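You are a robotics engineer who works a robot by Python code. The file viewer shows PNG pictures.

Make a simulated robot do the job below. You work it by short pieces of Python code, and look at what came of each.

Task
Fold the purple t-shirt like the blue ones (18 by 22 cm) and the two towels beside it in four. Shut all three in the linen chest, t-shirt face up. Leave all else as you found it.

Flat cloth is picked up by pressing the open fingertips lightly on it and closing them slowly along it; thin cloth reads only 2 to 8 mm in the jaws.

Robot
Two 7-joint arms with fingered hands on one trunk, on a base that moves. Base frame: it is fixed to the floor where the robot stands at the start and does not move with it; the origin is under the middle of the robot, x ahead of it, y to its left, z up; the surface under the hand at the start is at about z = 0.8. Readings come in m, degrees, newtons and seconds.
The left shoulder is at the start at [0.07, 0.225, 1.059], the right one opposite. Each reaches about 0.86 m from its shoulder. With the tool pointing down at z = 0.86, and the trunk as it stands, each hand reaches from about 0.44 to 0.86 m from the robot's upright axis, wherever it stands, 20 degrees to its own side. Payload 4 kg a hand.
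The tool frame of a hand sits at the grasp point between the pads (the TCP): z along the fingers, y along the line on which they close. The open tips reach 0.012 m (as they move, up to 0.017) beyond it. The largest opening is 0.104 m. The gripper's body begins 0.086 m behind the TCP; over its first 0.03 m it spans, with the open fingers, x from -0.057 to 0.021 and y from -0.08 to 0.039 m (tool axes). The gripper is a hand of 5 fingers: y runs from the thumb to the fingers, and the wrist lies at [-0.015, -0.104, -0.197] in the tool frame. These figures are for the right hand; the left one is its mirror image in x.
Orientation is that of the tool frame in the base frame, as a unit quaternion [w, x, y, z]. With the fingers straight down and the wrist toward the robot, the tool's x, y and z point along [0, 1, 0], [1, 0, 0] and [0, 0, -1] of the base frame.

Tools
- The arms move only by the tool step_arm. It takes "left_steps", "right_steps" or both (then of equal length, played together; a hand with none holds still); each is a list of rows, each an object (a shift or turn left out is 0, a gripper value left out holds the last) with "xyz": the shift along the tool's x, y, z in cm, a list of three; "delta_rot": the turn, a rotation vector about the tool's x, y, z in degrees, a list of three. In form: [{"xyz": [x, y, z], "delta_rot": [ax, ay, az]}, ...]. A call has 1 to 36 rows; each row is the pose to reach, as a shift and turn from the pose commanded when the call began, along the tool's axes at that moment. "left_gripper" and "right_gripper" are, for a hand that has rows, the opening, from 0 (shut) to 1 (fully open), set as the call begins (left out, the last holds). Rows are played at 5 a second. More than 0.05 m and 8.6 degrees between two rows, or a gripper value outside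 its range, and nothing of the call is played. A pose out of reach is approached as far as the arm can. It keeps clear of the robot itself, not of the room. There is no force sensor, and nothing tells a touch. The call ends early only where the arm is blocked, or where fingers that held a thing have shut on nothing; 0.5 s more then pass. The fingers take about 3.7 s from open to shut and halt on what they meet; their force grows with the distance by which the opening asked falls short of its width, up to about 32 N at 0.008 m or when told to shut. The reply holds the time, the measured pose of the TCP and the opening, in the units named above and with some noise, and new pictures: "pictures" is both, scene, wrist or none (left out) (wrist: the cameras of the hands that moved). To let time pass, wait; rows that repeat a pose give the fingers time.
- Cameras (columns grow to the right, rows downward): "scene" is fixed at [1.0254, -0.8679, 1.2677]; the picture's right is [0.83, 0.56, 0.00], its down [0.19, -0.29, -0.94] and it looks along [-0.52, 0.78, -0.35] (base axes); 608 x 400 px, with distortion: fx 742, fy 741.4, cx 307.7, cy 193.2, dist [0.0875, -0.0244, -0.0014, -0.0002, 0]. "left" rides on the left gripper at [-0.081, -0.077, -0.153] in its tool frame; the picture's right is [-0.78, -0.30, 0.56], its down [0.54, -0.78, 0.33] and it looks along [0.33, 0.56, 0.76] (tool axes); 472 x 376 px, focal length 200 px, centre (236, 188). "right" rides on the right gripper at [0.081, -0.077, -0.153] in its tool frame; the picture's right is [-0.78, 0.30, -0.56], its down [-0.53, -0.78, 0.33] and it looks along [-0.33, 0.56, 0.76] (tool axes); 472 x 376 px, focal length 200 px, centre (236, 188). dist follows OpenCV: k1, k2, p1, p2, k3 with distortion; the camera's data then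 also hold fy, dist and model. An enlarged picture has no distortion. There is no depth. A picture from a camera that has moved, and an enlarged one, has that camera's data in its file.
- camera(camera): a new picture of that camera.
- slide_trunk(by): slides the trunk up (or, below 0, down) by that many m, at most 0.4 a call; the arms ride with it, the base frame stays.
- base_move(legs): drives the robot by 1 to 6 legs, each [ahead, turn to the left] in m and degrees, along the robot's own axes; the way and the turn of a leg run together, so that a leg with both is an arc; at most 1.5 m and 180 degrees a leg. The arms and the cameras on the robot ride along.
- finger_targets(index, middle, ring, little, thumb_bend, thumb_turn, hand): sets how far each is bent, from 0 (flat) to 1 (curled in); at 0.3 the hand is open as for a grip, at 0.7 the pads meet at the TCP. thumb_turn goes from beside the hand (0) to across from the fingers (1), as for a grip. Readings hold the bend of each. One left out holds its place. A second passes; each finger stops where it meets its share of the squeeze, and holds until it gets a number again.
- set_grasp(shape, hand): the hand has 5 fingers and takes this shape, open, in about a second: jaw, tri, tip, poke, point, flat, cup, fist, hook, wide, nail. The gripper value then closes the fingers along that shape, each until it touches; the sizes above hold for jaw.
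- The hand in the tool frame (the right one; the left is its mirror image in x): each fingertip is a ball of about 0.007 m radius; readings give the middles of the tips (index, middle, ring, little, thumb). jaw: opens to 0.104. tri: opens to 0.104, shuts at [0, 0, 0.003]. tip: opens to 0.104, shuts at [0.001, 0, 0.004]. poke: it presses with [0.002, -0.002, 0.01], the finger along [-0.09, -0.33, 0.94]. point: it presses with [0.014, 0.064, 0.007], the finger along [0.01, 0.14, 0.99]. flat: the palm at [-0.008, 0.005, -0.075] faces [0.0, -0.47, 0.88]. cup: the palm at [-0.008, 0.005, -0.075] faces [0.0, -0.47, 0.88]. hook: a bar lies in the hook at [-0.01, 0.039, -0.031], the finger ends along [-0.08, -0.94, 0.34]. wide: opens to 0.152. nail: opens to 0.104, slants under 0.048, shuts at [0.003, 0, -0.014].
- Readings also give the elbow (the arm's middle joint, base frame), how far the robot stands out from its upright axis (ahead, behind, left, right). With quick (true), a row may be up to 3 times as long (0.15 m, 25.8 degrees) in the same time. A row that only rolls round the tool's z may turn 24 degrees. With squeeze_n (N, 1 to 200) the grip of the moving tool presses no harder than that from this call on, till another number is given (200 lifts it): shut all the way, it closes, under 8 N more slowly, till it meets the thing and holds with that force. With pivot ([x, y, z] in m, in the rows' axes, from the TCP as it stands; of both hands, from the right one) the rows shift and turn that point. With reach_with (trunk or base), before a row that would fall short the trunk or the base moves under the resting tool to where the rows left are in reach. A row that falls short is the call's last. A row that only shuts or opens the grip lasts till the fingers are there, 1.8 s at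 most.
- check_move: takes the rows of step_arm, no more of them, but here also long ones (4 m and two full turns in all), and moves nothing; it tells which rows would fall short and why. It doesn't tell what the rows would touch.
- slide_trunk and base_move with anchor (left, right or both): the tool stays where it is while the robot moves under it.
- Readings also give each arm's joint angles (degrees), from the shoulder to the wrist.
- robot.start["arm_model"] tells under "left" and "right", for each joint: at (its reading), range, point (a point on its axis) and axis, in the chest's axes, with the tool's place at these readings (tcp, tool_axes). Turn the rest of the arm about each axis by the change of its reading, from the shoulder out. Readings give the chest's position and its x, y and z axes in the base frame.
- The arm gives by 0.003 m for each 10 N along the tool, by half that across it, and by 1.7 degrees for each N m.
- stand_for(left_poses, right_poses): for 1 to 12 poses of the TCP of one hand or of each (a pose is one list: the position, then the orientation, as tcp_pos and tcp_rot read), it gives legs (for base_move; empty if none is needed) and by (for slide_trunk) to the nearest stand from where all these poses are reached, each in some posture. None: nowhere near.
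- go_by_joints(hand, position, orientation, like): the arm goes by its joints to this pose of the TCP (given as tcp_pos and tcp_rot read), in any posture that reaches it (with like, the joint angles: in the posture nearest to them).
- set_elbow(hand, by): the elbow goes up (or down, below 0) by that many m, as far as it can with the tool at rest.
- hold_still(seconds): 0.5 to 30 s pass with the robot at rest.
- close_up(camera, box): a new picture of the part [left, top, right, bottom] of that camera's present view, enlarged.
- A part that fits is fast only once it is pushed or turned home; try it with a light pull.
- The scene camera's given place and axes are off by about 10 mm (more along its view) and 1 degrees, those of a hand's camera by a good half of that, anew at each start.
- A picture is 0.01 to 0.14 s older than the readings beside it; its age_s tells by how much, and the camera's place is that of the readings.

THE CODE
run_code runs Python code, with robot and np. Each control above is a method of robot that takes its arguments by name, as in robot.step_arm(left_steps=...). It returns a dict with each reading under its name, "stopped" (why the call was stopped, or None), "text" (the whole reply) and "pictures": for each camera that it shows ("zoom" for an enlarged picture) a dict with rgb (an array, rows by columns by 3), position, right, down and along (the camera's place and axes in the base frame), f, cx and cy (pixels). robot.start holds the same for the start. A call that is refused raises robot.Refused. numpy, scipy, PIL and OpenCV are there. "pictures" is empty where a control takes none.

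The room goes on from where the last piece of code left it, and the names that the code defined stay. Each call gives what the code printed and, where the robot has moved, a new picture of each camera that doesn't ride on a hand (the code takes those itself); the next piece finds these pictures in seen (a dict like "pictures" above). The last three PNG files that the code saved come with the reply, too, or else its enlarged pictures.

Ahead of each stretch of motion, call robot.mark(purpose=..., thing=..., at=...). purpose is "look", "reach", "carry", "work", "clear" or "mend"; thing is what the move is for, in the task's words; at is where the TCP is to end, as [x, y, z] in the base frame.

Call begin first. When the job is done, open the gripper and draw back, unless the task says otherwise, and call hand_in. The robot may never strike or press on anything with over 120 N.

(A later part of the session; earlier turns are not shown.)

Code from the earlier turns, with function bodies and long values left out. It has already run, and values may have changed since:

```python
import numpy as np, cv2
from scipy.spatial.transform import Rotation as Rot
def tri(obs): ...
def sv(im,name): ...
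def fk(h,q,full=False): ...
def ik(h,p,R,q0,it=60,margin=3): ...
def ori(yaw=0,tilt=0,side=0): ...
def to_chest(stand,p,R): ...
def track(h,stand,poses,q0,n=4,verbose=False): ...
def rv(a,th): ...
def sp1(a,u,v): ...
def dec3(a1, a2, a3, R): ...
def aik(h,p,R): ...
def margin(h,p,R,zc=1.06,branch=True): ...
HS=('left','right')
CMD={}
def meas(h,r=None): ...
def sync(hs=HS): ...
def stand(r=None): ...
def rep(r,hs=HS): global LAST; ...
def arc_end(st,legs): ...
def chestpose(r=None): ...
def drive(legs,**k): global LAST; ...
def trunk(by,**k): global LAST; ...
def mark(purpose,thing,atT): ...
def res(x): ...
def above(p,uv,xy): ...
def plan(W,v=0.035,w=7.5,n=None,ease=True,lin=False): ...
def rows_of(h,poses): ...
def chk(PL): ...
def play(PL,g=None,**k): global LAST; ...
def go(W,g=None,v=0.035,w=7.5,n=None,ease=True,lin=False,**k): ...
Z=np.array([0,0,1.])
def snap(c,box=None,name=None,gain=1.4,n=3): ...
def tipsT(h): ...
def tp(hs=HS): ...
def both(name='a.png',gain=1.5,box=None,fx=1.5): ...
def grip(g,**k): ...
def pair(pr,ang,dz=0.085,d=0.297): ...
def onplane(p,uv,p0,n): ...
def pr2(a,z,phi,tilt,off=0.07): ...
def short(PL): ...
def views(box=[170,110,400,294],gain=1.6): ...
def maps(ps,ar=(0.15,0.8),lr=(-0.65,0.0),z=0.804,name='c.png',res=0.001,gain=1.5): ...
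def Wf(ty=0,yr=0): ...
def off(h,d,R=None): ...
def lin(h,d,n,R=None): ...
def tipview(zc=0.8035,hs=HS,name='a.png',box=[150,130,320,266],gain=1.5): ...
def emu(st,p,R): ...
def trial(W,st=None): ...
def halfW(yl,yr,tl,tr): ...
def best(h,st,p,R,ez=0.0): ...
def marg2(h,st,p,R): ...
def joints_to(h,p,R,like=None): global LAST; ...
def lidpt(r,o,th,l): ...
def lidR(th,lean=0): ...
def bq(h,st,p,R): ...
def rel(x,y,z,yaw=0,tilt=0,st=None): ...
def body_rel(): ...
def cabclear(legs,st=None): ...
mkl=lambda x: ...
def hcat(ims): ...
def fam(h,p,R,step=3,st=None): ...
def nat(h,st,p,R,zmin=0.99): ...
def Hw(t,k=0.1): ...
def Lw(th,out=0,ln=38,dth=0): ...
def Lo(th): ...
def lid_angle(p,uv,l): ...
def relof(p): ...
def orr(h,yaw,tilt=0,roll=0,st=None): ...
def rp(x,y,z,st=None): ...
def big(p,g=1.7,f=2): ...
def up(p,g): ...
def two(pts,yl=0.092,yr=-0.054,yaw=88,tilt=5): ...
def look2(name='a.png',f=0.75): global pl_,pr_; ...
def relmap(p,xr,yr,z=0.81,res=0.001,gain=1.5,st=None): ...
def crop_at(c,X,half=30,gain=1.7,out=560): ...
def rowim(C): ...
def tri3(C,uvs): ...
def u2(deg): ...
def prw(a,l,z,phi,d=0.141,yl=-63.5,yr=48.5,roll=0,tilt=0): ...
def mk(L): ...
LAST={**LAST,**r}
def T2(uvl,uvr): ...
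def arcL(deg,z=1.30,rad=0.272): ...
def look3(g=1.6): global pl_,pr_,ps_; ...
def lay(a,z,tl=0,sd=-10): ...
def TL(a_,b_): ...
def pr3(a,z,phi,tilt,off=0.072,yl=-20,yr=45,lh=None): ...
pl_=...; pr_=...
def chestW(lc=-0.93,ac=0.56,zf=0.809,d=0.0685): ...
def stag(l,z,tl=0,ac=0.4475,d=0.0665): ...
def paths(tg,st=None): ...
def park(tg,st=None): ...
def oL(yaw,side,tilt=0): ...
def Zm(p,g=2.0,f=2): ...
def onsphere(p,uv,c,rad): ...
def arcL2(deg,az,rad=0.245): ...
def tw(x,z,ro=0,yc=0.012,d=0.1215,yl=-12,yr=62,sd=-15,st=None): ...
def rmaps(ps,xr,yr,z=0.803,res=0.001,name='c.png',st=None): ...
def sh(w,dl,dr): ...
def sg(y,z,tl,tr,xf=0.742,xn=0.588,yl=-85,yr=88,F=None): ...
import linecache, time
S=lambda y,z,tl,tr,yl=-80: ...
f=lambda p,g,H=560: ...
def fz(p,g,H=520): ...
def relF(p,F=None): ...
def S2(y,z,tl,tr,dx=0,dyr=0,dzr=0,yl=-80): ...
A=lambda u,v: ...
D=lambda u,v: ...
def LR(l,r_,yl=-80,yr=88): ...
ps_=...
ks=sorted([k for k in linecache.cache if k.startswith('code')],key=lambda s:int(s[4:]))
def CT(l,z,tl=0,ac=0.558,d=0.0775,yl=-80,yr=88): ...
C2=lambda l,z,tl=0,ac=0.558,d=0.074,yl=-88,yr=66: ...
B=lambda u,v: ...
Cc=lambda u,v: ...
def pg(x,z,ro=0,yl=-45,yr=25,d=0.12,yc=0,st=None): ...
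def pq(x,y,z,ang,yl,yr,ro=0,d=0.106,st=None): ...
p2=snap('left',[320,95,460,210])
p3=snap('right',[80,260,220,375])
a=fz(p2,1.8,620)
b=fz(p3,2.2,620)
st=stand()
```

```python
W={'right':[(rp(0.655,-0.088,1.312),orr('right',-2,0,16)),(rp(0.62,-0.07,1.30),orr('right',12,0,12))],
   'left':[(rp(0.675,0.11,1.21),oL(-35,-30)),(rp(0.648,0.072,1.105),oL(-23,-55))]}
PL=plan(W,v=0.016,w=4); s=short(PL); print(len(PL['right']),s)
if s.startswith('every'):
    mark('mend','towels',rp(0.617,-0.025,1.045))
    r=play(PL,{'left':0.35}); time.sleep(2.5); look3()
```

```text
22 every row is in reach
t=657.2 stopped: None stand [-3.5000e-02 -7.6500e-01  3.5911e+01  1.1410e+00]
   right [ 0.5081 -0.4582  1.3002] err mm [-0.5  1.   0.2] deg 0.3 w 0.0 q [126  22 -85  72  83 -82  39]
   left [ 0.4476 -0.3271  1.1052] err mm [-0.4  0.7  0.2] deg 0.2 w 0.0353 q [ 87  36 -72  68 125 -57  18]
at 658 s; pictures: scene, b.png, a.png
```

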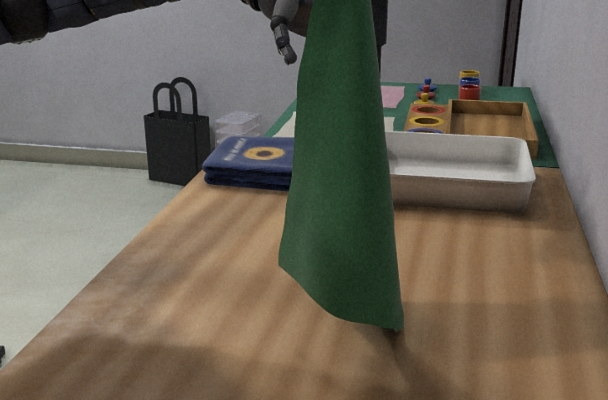

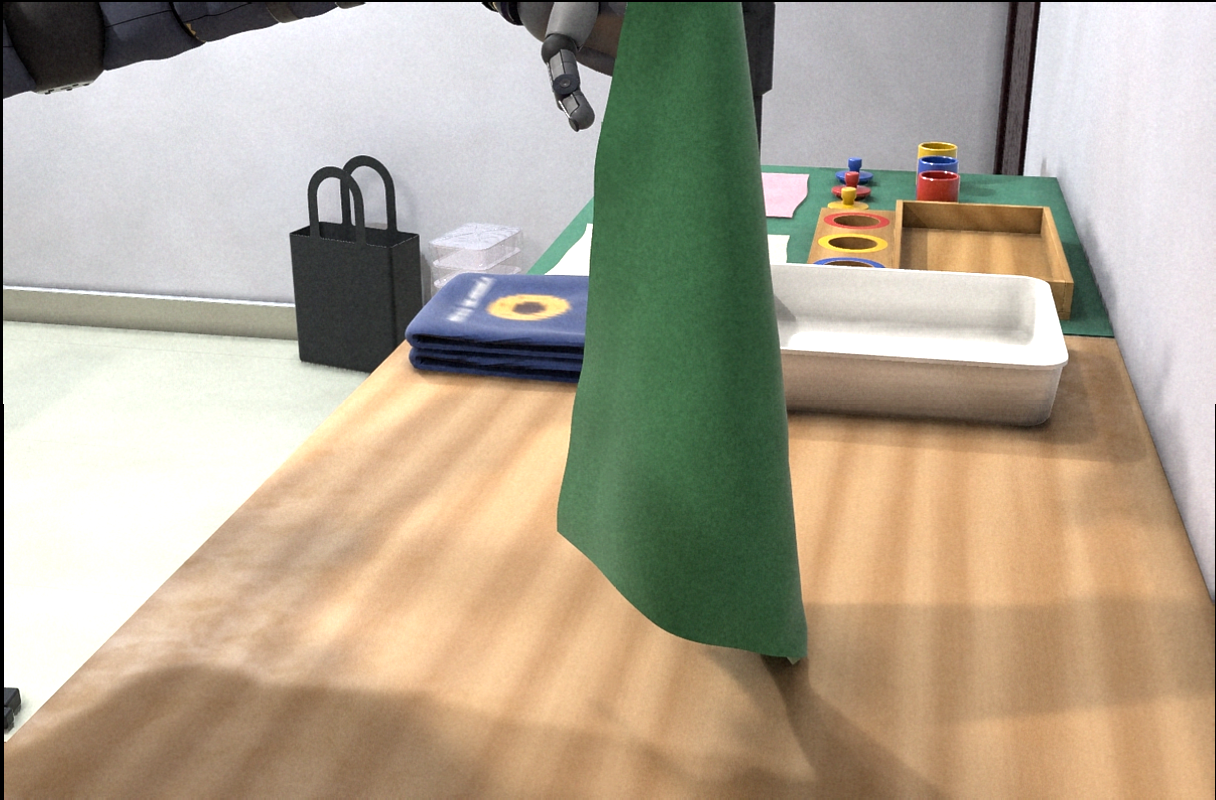

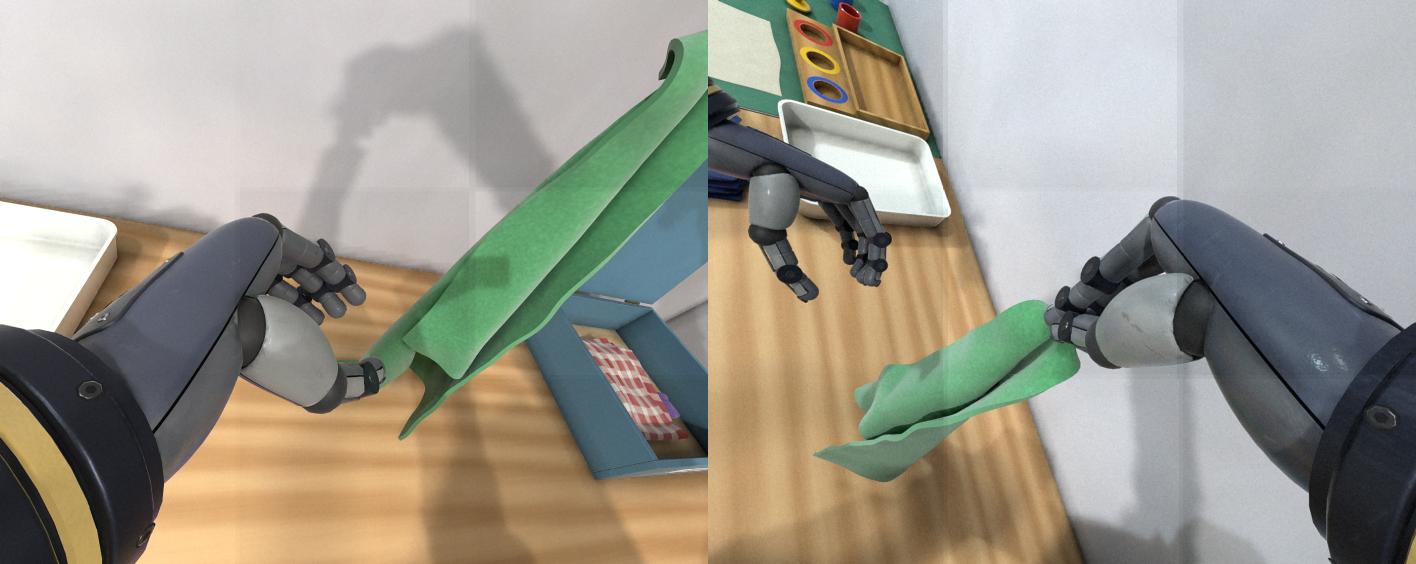

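```python
p2=snap('left',[235,165,345,265]); p3=snap('right',[85,205,185,300])
a=fz(p2,1.8,620); b=fz(p3,2.2,620); print(a.shape); sv(np.hstack([a,b]),'a.png')
p4=snap('left',[390,0,472,80]); sv(fz(p4,1.8,400),'b.png')
```

```text
(620, 778, 3)
at 658 s; pictures: a.png, b.png
```

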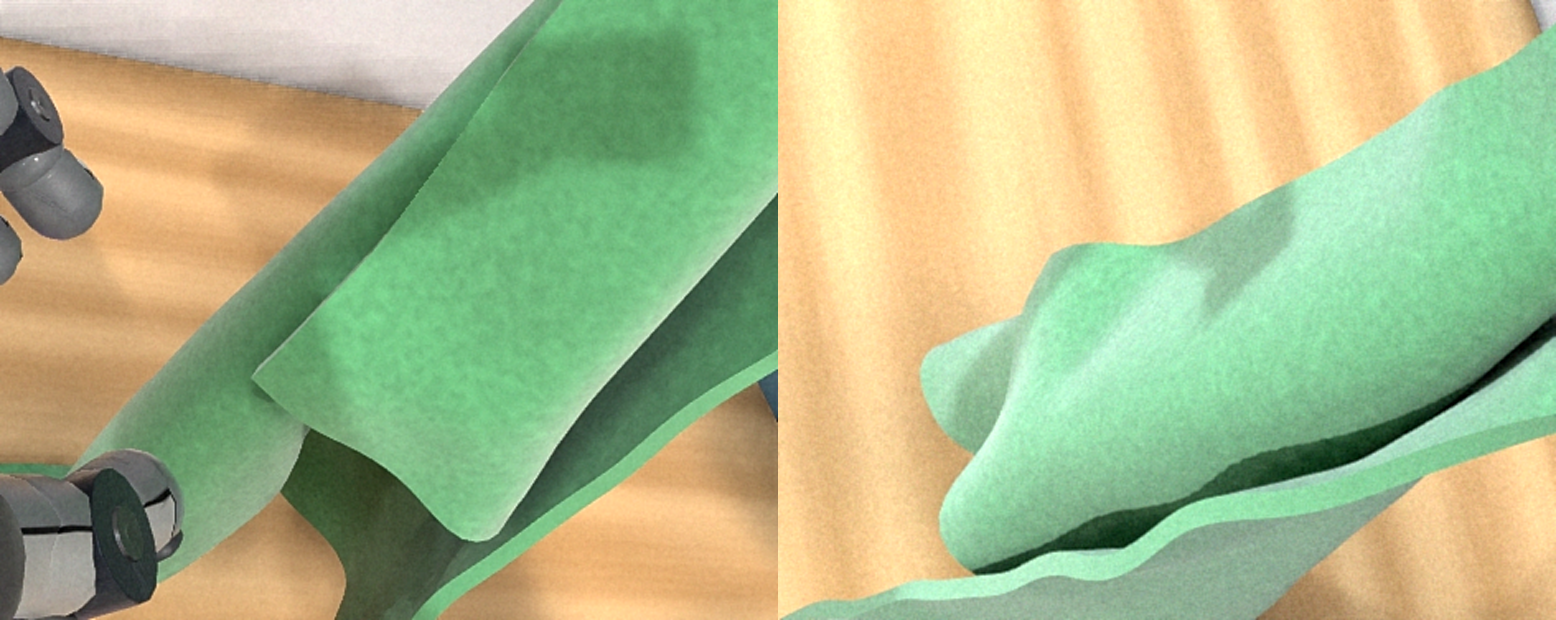

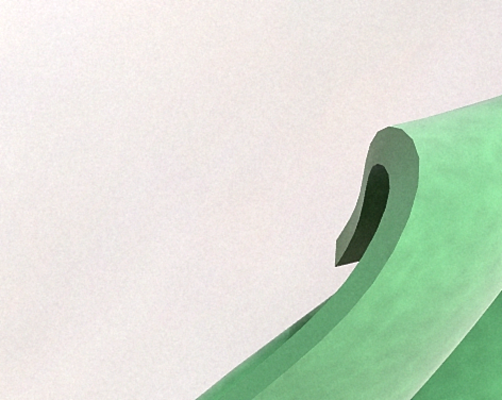

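```python
k2=p2['rgb'].shape[0]/620; k3=p3['rgb'].shape[0]/620
B=lambda u,v:(p2,np.array([u,v])*k2); Cc=lambda u,v:(p3,np.array([u-778,v])*k3)
pL,RLm=meas('left')
def show(nm,X,e=None): print(nm,X.round(4),'tool',(RLm.T@(X-pL)).round(4),None if e is None else np.round(e,4))
Xc,e=tri([B(252,376),Cc(1053,253)]); show('corner',Xc,e)
def match(uvL,curve):
    best_=None
    for i in range(len(curve)-1):
        for t in np.linspace(0,1,20):
            uv=np.array(curve[i])*(1-t)+np.array(curve[i+1])*t
            X,e=tri([B(*uvL),Cc(*uv)])
            if best_ is None or e[0]<best_[1][0]: best_=(X,e)
    return best_
bot=[(1053,253),(1030,305),(1018,360),(1000,420),(960,478),(940,515),(950,555)]
for uv in [(300,422),(380,462),(440,520)]: show('bottom edge',*match(uv,bot))
side=[(1053,253),(1090,242),(1160,243),(1230,210),(1330,165),(1400,125),(1450,85),(1550,35)]
for uv in [(300,325),(370,250),(420,190),(480,105)]: show('short edge',*match(uv,side))
lobe=[(925,355),(1022,318)]
for uv in [(90,450),(150,380),(200,330)]: show('lobe silhouette',*match(uv,lobe))
print('cams',p2['position'].round(3),p3['position'].round(3), meas('right')[0].round(3))
```

```text
corner [ 0.4908 -0.4032  1.0316] tool [0.0125 0.0251 0.1109] [0.0002 0.0002]
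bottom edge [ 0.4834 -0.4178  1.0246] tool [0.0109 0.0147 0.1252] [0. 0.]
bottom edge [ 0.4746 -0.4376  1.0242] tool [0.0013 0.0017 0.1396] [0.0001 0.0001]
bottom edge [ 0.462  -0.4516  1.0219] tool [-0.0031 -0.0137  0.1499] [0.0001 0.0001]
short edge [ 0.4931 -0.4066  1.0508] tool [-0.0055  0.0267  0.103 ] [0.0001 0.0001]
short edge [ 0.5008 -0.4149  1.0716] tool [-0.0282  0.0323  0.0992] [0.0001 0.0001]
short edge [ 0.5038 -0.4173  1.0901] tool [-0.0451  0.0348  0.091 ] [0.0001 0.0001]
short edge [ 0.5088 -0.4191  1.1127] tool [-0.0651  0.0393  0.0804] [0.0003 0.0003]
lobe silhouette [ 0.5106 -0.4     0.9404] tool [0.0865 0.0449 0.1641] [0.0053 0.0053]
lobe silhouette [ 0.5046 -0.404   0.9828] tool [0.0502 0.0383 0.142 ] [0.0113 0.0113]
lobe silhouette [ 0.4996 -0.4069  1.0121] tool [0.0253 0.0328 0.1266] [0.0146 0.0146]
cams [ 0.351 -0.264  1.258] [ 0.376 -0.483  1.421] [ 0.508 -0.458  1.3  ]
at 658 s; pictures: none, as the robot has not moved
```

```python
RP=ori(-8,0,-55); Pp=np.array([0.4845,-0.426,1.0446]); P1=Pp-0.004*RP[:,1]
pre=P1-0.045*RP[:,2]
for nm,X in [('corner',Xc),('b',np.array([0.4834,-0.4178,1.0246])),('s1',np.array([0.4931,-0.4066,1.0508])),('s2',np.array([0.5008,-0.4149,1.0716])),('lobe',np.array([0.51,-0.418,1.04]))]: print(nm,(RP.T@(X-P1)).round(4))
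PL=plan({'left':[(pre,RP)]},v=0.018,w=6); s=short(PL); print(len(PL['left']),s, short({'left':[(P1,RP)]}))
if s.startswith('every'):
    r=play(PL,{'left':0.25}); time.sleep(1.5)
    p2=snap('left',[200,150,330,265]); p3=snap('right',[75,170,195,280])
    a=fz(p2,1.8,620); b=fz(p3,2.2,620); sv(np.hstack([a,b]),'a.png')
```

```text
corner [ 0.0242  0.0071 -0.0117]
b [0.021  0.0018 0.0049]
s1 [ 0.0066  0.0098 -0.0203]
s2 [-0.0145  0.0186 -0.0263]
lobe [ 0.0103  0.0281 -0.0068]
6 every row is in reach every row is in reach
t=659.4 stopped: None stand [-3.5000e-02 -7.6600e-01  3.5911e+01  1.1410e+00]
   left [ 0.485  -0.3892  1.0704] err mm [-0.7 -0.2 -0. ] deg 0.3 w 0.0262 q [ 86  15 -68  39 130 -77  -4]
at 660 s; pictures: scene, a.png
```

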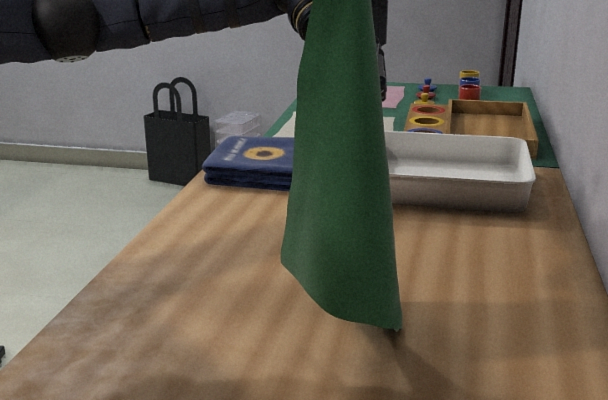

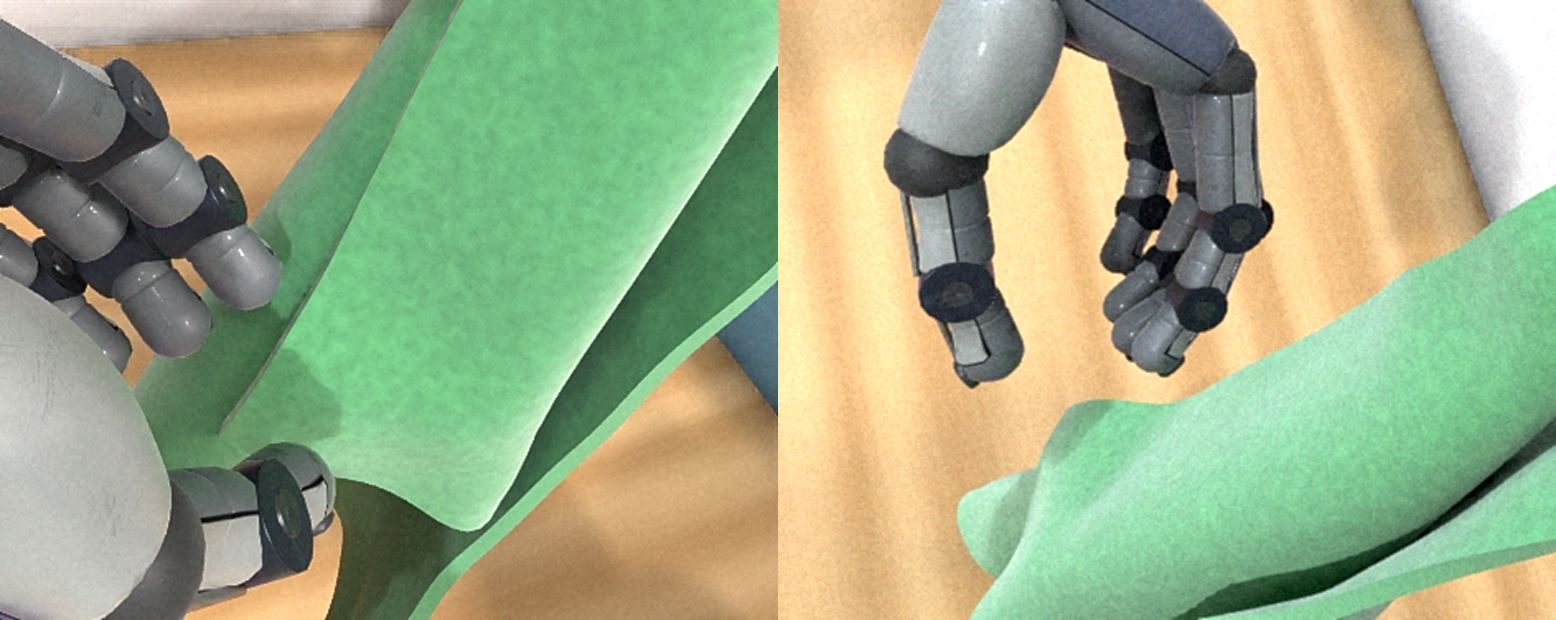

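```python
P2_=P1+0.003*RP[:,0]+0.004*RP[:,1]+0.001*RP[:,2]
r=go({'left':[(P2_+0.004*RP[:,1]-0.02*RP[:,2],RP),(P2_,RP)]},v=0.01)
p2=snap('left',[190,150,320,265]); p3=snap('right',[75,175,195,285])
a=fz(p2,1.8,620); b=fz(p3,2.2,620); sv(np.hstack([a,b]),'a.png')
```

```text
t=662.0 stopped: None stand [-3.5000e-02 -7.6600e-01  3.5911e+01  1.1390e+00]
   left [ 0.4834 -0.4246  1.0411] err mm [-1.3  0.5 -0.5] deg 0.2 w 0.0262 q [ 82  18 -71  51 130 -69  -1]
at 662 s; pictures: scene, a.png
```

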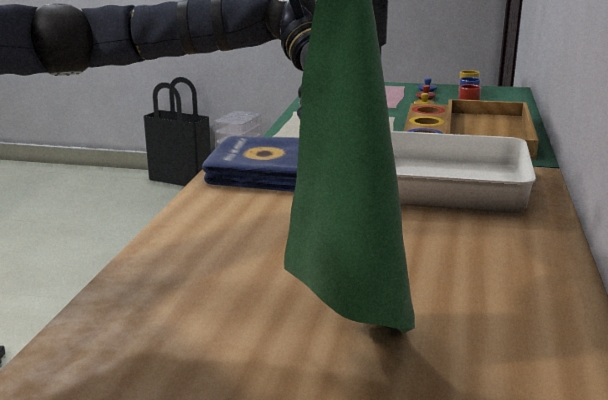

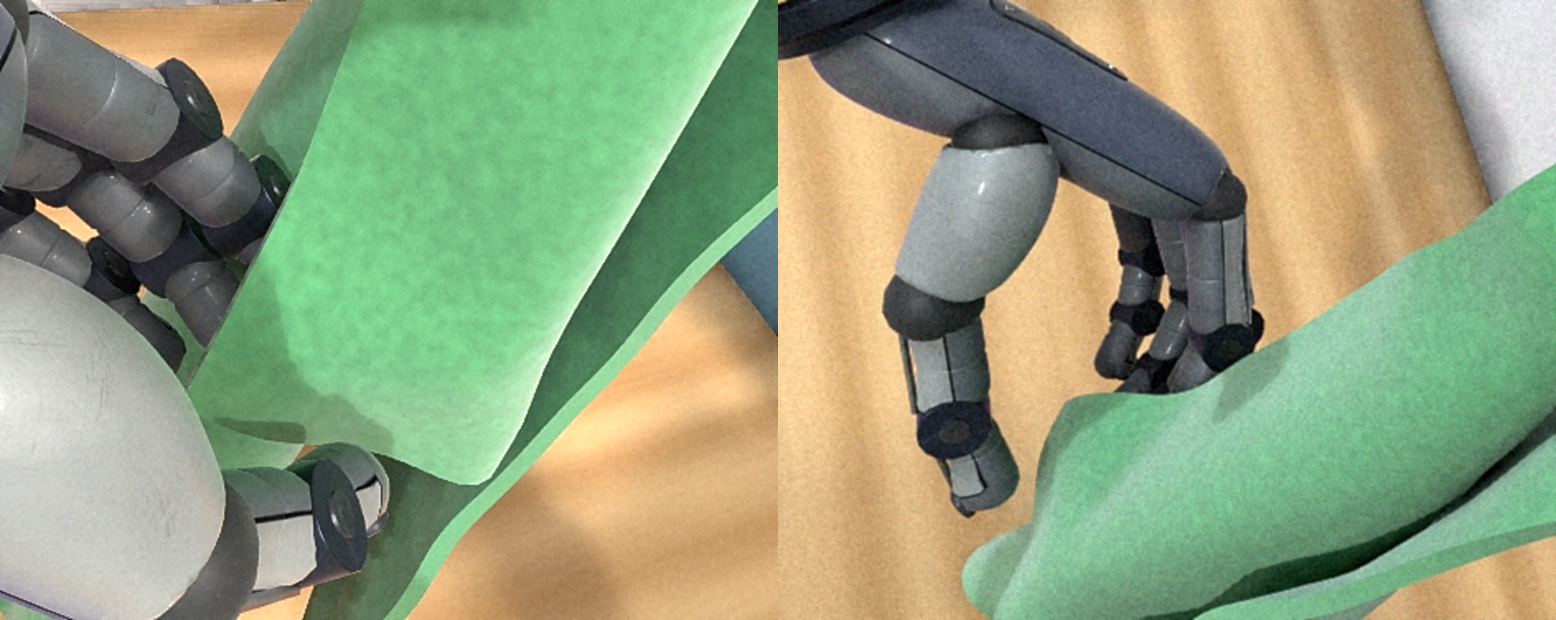

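```python
P3=P2_-0.006*RP[:,0]
r=go({'left':[(P3,RP)]},n=1); r=grip({'left':0}); tp(['left'])
pR=CMD['right'][0].copy(); print(np.linalg.norm(P3-pR), relof(pR))
def arcG(deg,az,rad,c): return c+rad*(np.cos(np.radians(deg))*u2(az)-np.sin(np.radians(deg))*Z)
W={'left':[(arcG(68,125,0.255,pR),ori(2,0,-48)),(arcG(50,126,0.253,pR),ori(10,0,-38))],'right':[(pR,orr('right',10,0,12)),(pR+0.003*Z,orr('right',6,0,12))]}
PL=plan(W,v=0.018,w=5); s=short(PL); print(len(PL['left']),s)
if s.startswith('every'):
    mark('work','towels',rp(0.66,0.13,1.30))
    r=play(PL); time.sleep(1); look3()
```

```text
t=663.5 stopped: None stand [-3.5000e-02 -7.6600e-01  3.5911e+01  1.1390e+00]
   left [ 0.4834 -0.4276  1.0467] err mm [-0.7  0.9  0.2] deg 0.2 w 0.0262 q [ 83  18 -71  51 130 -68   0]
t=665.4 stopped: None stand [-3.5000e-02 -7.6600e-01  3.5911e+01  1.1390e+00]
   left [ 0.4835 -0.4275  1.0464] err mm [-0.7  1.  -0.1] deg 0.3 w 0.0 q [ 83  18 -71  51 130 -68   0]
     left tips z [1.0496 1.037  1.0233 1.0171 1.0452] y [ 0.0041  0.0015 -0.0001  0.0022 -0.0091] [0.7, 0.71, 0.72, 0.72, 0.7, 1.0]
0.25653262079330086 [ 0.62001837 -0.07063625  1.3       ]
10 every row is in reach
t=667.9 stopped: None stand [-3.5000e-02 -7.6600e-01  3.5911e+01  1.1390e+00]
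   left [ 0.4126 -0.327   1.1063] err mm [-0.4  0.6  0.1] deg 0.2 w 0.0 q [ 95  40 -77  76 115 -62  21]
   right [ 0.5077 -0.4587  1.3028] err mm [-0.9  0.5 -0.2] deg 0.4 w 0.0 q [127  20 -85  71  82 -84  45]
at 670 s; pictures: scene, b.png, a.png
```

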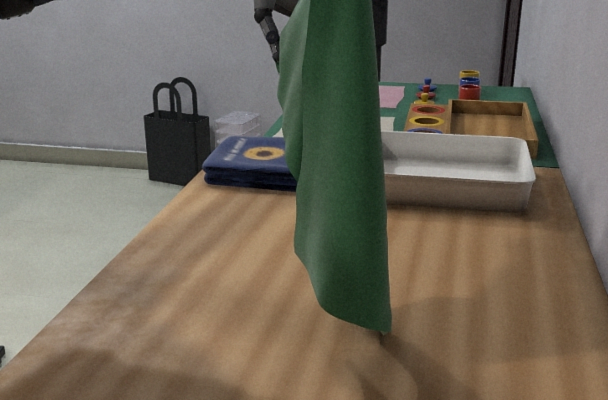

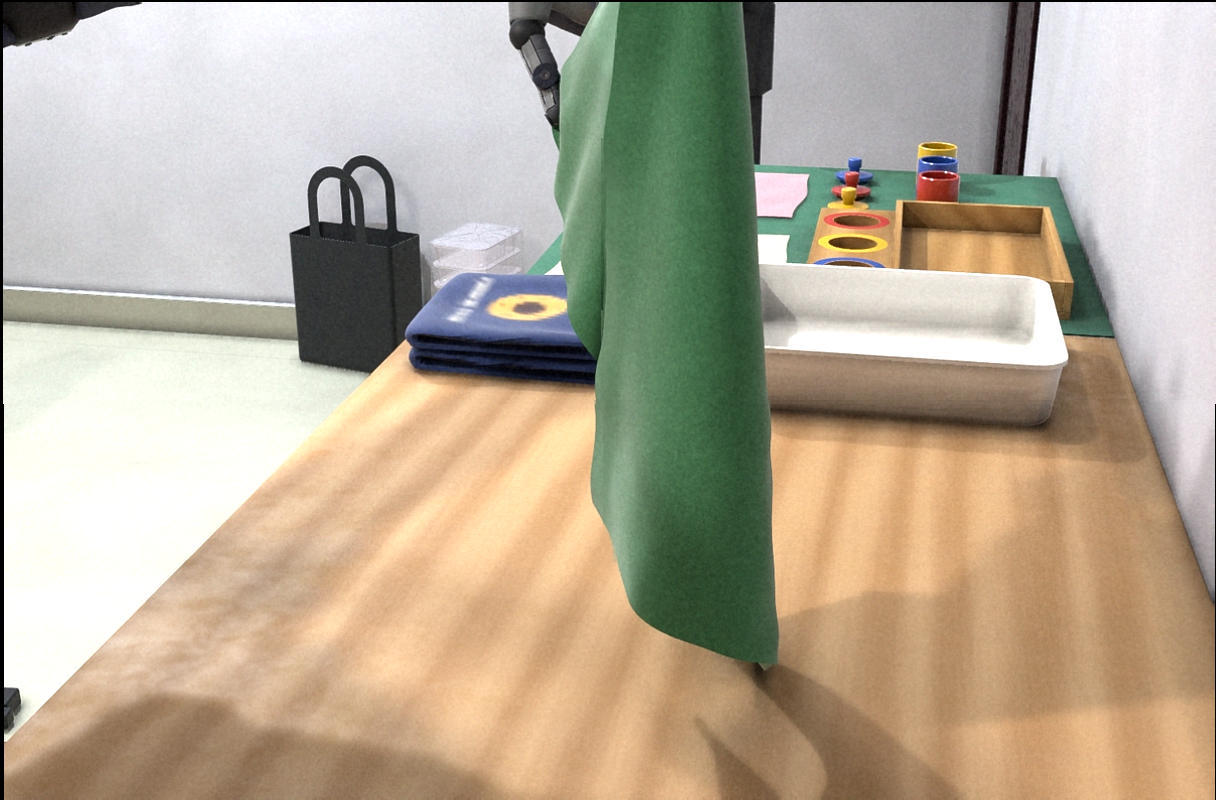

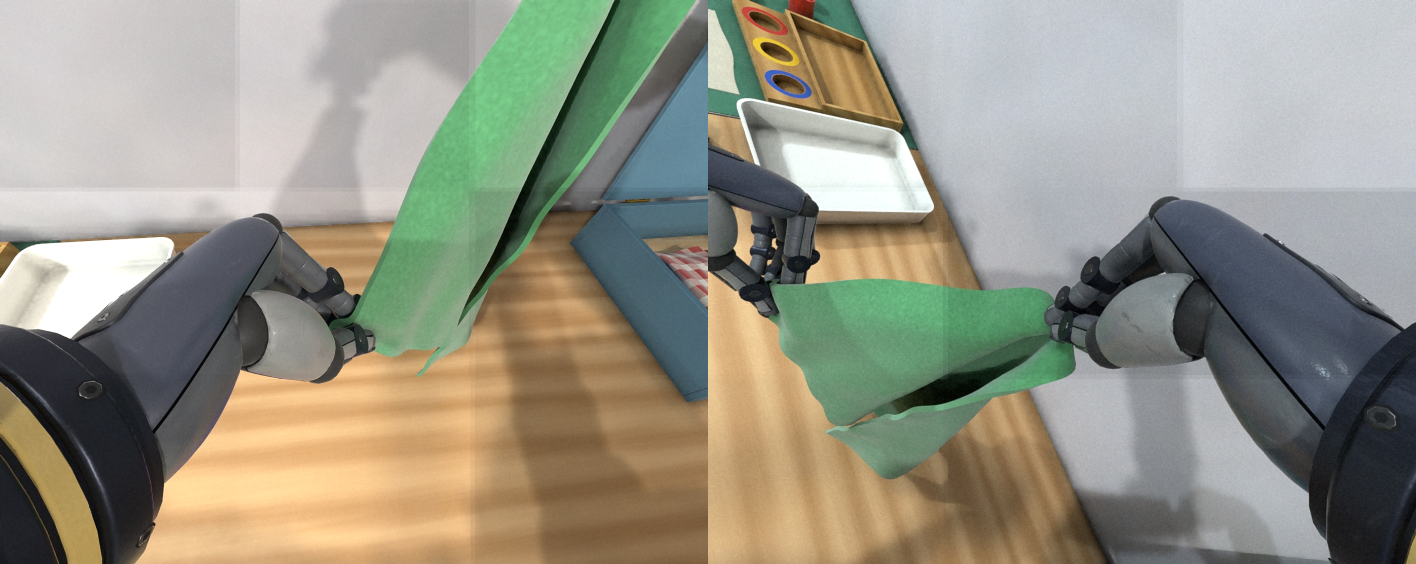

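```python
F1=stand()[:3]
def tg(x,z,ro=0,yc=0.0,d=0.1235,yl=-15,yr=-8,sd=-12,dxr=0,dzr=0,st=None):
    st=st or F1; Ry=Rot.from_rotvec(-np.radians(ro)*u2(st[2]+90)).as_matrix()
    return {'left':(rp(x,yc+d,z,st),Ry@ori(yl+st[2],0,sd)),'right':(rp(x+dxr,yc-d,z+dzr,st),Ry@orr('right',yr,st=st))}
c1=rp(0.63,-0.09,1.30)
L_=[{'left':(arcG(28,126,0.25,c1),ori(16,0,-28)),'right':(c1,orr('right',2,0,12))},tg(0.66,1.29,12)]
PL=plan(mk(L_),v=0.018,w=5); s=short(PL); print(len(PL['left']),s,np.round([np.linalg.norm(a[0]-b[0]) for a,b in zip(PL['left'],PL['right'])],3))
if s.startswith('every'):
    r=play(PL); time.sleep(2.5); look3()
```

```text
13 every row is in reach [0.254 0.253 0.253 0.252 0.251 0.249 0.248 0.247 0.246 0.246 0.246 0.247
 0.247]
t=672.9 stopped: None stand [-3.5000e-02 -7.6600e-01  3.5911e+01  1.1400e+00]
   left [ 0.4271 -0.2778  1.2904] err mm [-0.2  0.6  0.4] deg 0.2 w 0.0 q [121  28 -84  64  94 -73  26]
   right [ 0.5711 -0.4778  1.2901] err mm [-1.   0.7  0.1] deg 0.3 w 0.0 q [125  21 -88  66  76 -85  52]
at 677 s; pictures: scene, b.png, a.png
```

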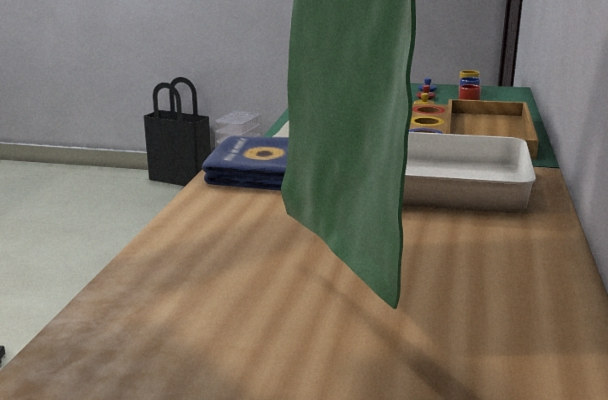

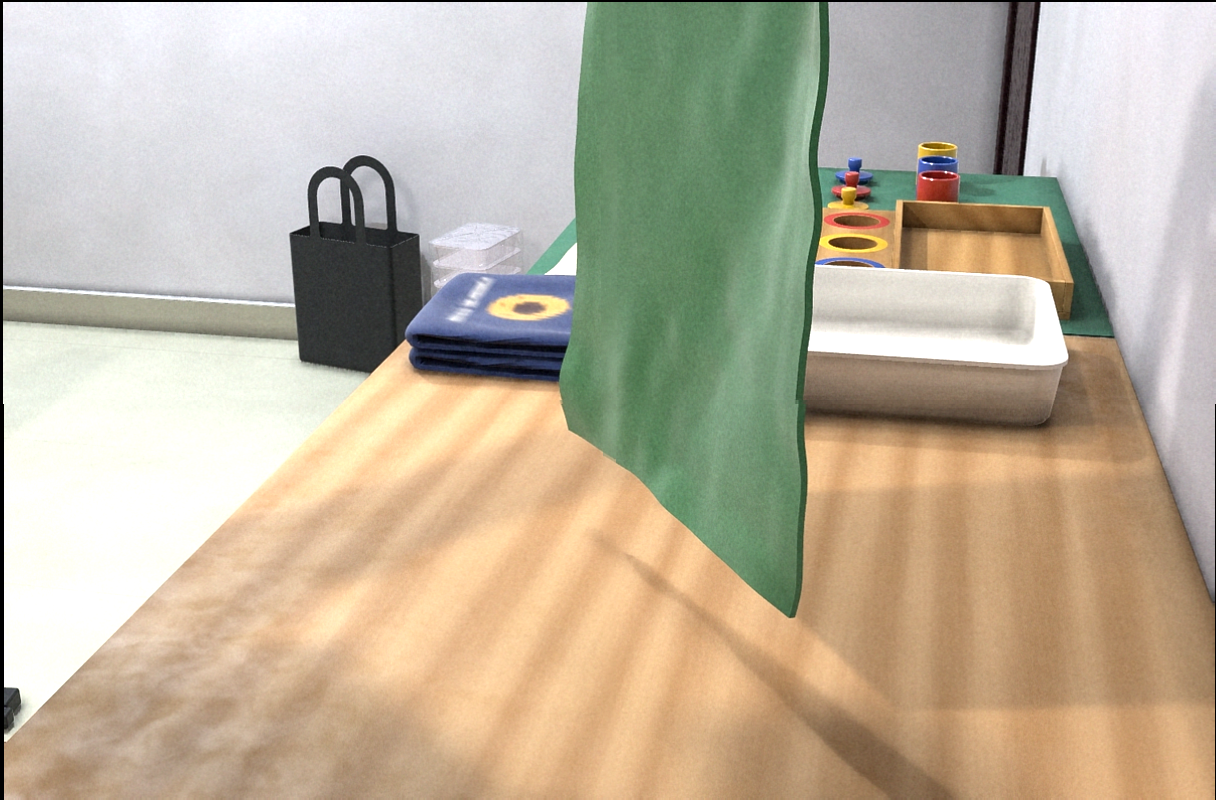

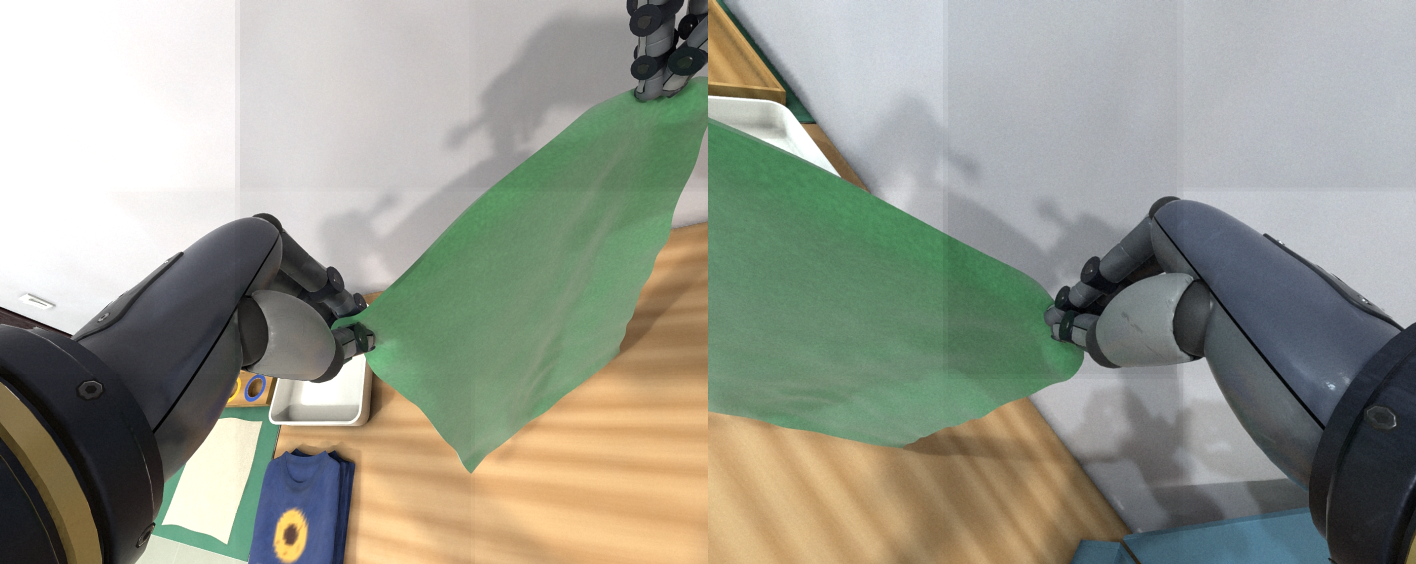

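```python
for nm,o in [('BL',[(pl_,np.array((471,473.))*2),(ps_,np.array((568,430.)))]),('BR',[(pl_,np.array((619,353.))*2),(ps_,np.array((793,616.)))]),('BR2',[(pr_,np.array((902-708,447.))*2),(ps_,np.array((793,616.)))])]:
    X,e=tri(o); print(nm,relF(X,F1).round(3),np.round(e,4))
for x0 in (0.70,0.72):
    key=[tg(x0,1.24,20),tg(x0-0.03,1.20,12),tg(x0-0.15,1.09,0),tg(x0-0.25,1.0,-14),tg(x0-0.15,0.97,-4),tg(x0-0.01,0.82,12),tg(x0+0.03,0.82,10)]
    print(x0,[[marg2(h,stand(),*w[h]) for w in key] for h in HS])
print(robot.start['arm_model']['left']['range'])
```

```text
BL [0.648 0.162 0.86 ] [0.0015 0.0015]
BR [ 0.651 -0.136  0.861] [0.0019 0.0019]
BR2 [ 0.651 -0.138  0.863] [0.0006 0.0006]
0.7 [[54, 53, 38, 23, 36, 59, 52], [45, 41, 37, 23, 35, 51, 46]]
0.72 [[52, 53, 43, 27, 41, 56, 48], [45, 41, 38, 27, 39, 49, 43]]
[[-66.0, 170.0], [-23.0, 147.0], [-147.0, 147.0], [2.0, 144.0], [-164.0, 164.0], [-115.0, 115.0], [-172.0, 172.0]]
at 677 s; pictures: none, as the robot has not moved
```

```python
L_=[tg(0.705,1.28,17),tg(0.735,1.258,20),tg(0.717,1.228,18),tg(0.68,1.195,12),tg(0.61,1.13,3),tg(0.53,1.056,-8),tg(0.478,1.003,-14)]
PL=plan(mk(L_),v=0.017,w=5); s=short(PL); print(len(PL['left']),s)
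if s.startswith('every'):
    mark('work','towels',L_[-1]['right'][0])
    r=play(PL); look3(); rmaps([pl_,pr_,ps_],(0.42,0.80),(-0.22,0.24),z=0.805,res=0.0009,st=F1)
```

```text
28 every row is in reach
t=682.8 stopped: None stand [-3.5000e-02 -7.6600e-01  3.5911e+01  1.1400e+00]
   left [ 0.2789 -0.3847  1.0026] err mm [-0.9  0.5 -0.4] deg 0.2 w 0.0 q [104  52 -95 115  91 -66  57]
   right [ 0.4248 -0.5848  1.0025] err mm [ 0.1  0.4 -0.5] deg 0.3 w 0.0 q [109  39 -97 115  82 -87  84]
at 683 s; pictures: scene, b.png, a.png, c.png
```

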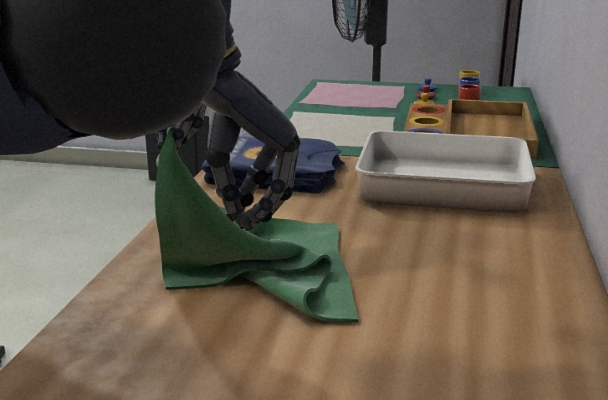

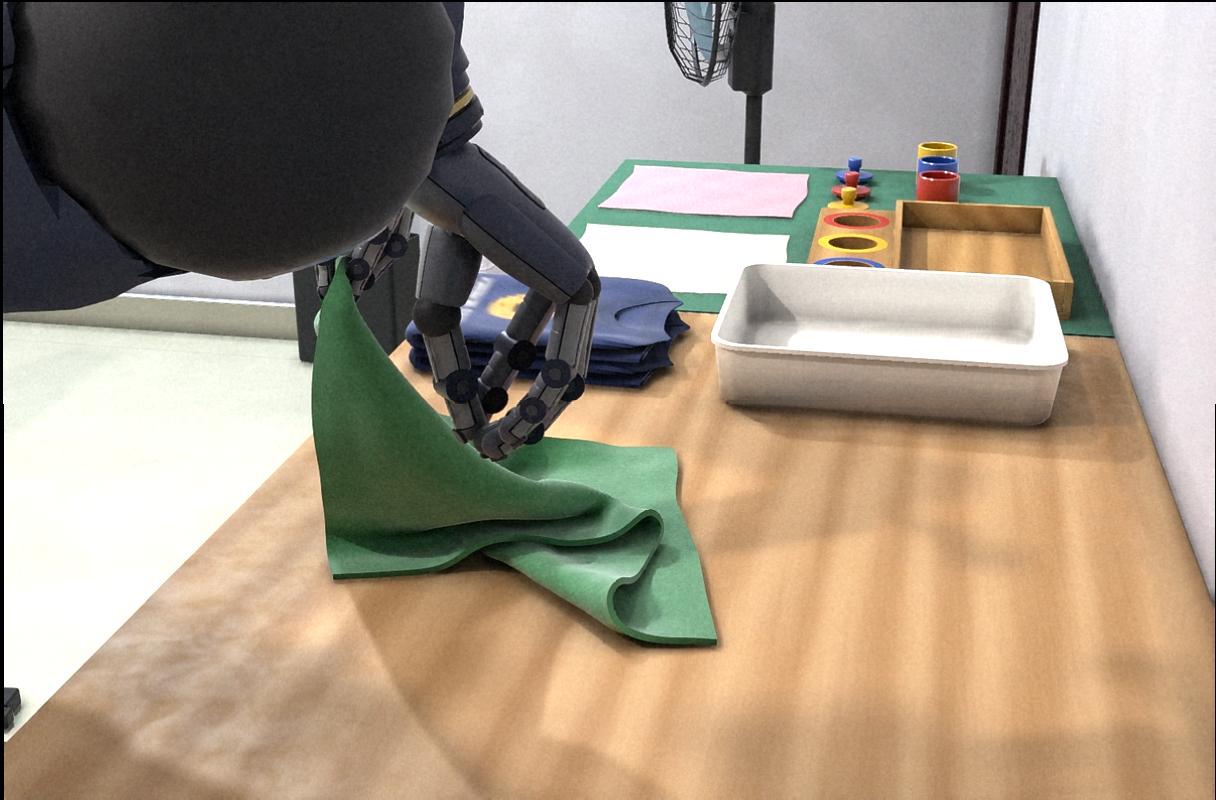

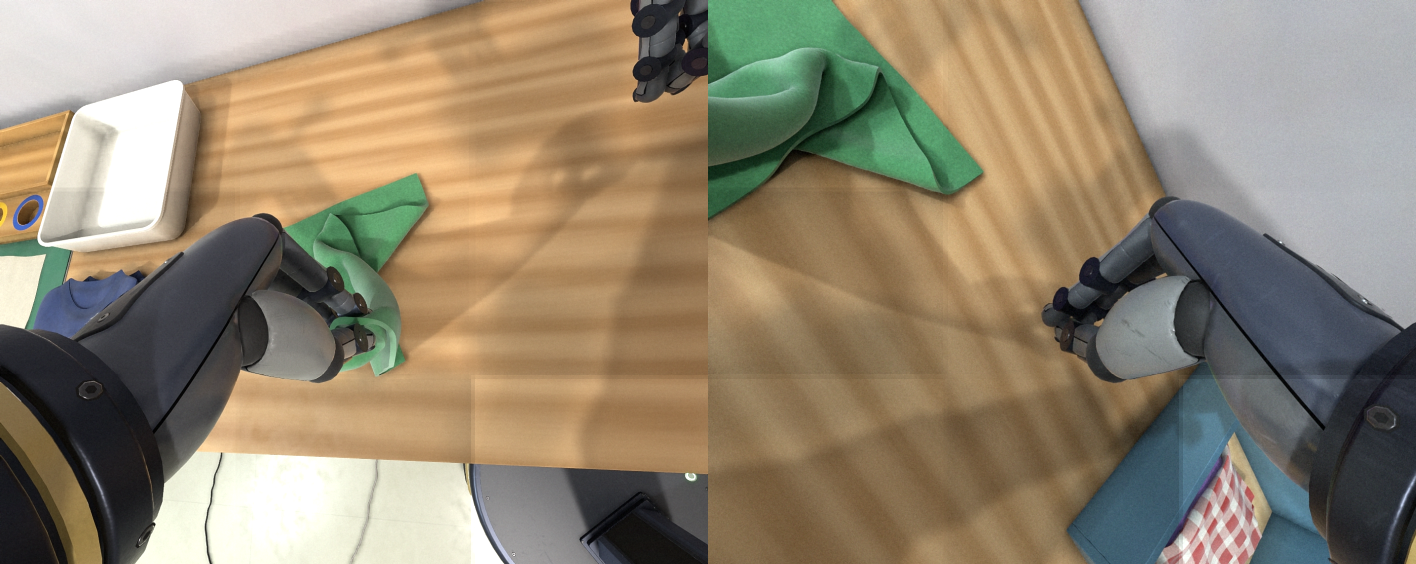

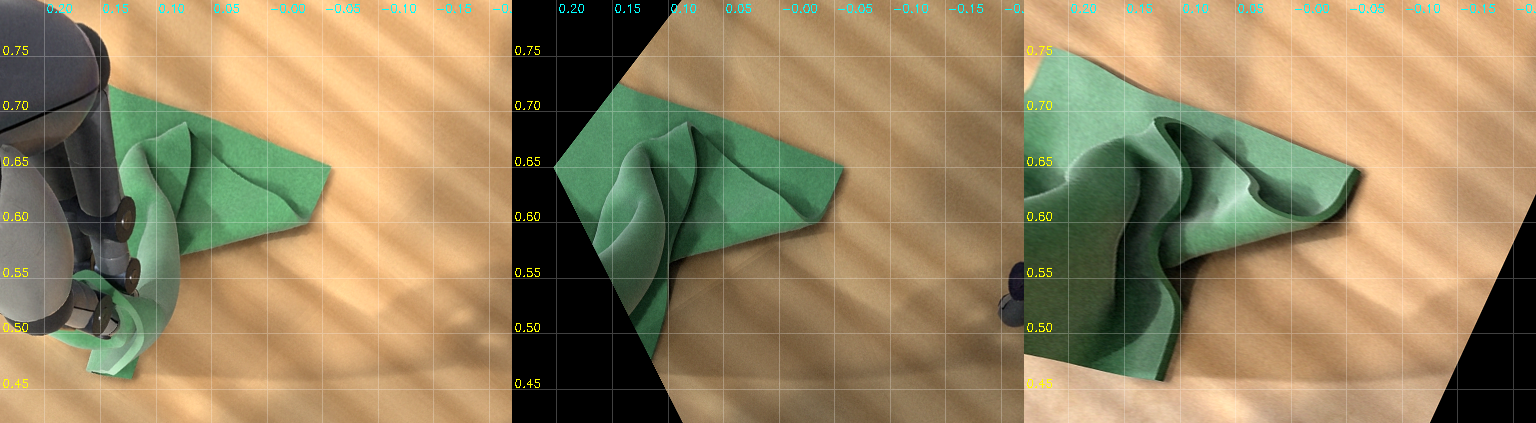

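```python
print(stand(),LAST['clock'],relof(meas('left')[0]),relof(meas('right')[0]))
def oRr(yaw,side,tilt=0): return ori(yaw+stand()[2],tilt,side)
w=tg(0.62,1.30,12,yc=-0.05)['left']
W={'left':[tg(0.56,1.14,0,yc=-0.02)['left'],w],'right':[(rp(0.56,-0.14,1.07),oRr(10,25)),(rp(0.63,-0.125,1.13),oRr(25,48))]}
PL=plan(W,v=0.022,w=5); s=short(PL); print(len(PL['left']),s)
if s.startswith('every'):
    mark('mend','towels',rp(0.61,0.02,1.045))
    r=play(PL,{'right':0.3}); time.sleep(2.5); look3()
```

```text
(np.float64(-0.034962607267148525), np.float64(-0.7655398004631001), np.float64(35.91104404355319), np.float64(1.1403999999999999)) 682.8 [0.47759751 0.12432023 1.0026    ] [ 0.47838189 -0.12328218  1.0025    ]
17 every row is in reach
t=686.7 stopped: None stand [-3.5000e-02 -7.6600e-01  3.5911e+01  1.1400e+00]
   left [ 0.424  -0.3419  1.3004] err mm [-0.2  0.5  0.4] deg 0.3 w 0.0 q [124  27 -83  72  93 -74  37]
   right [ 0.5483 -0.4972  1.1296] err mm [-0.3  0.1 -0.4] deg 0.0 w 0.0304 q [ 93  41 -73  69 124 -64  16]
at 693 s; pictures: scene, b.png, a.png
```

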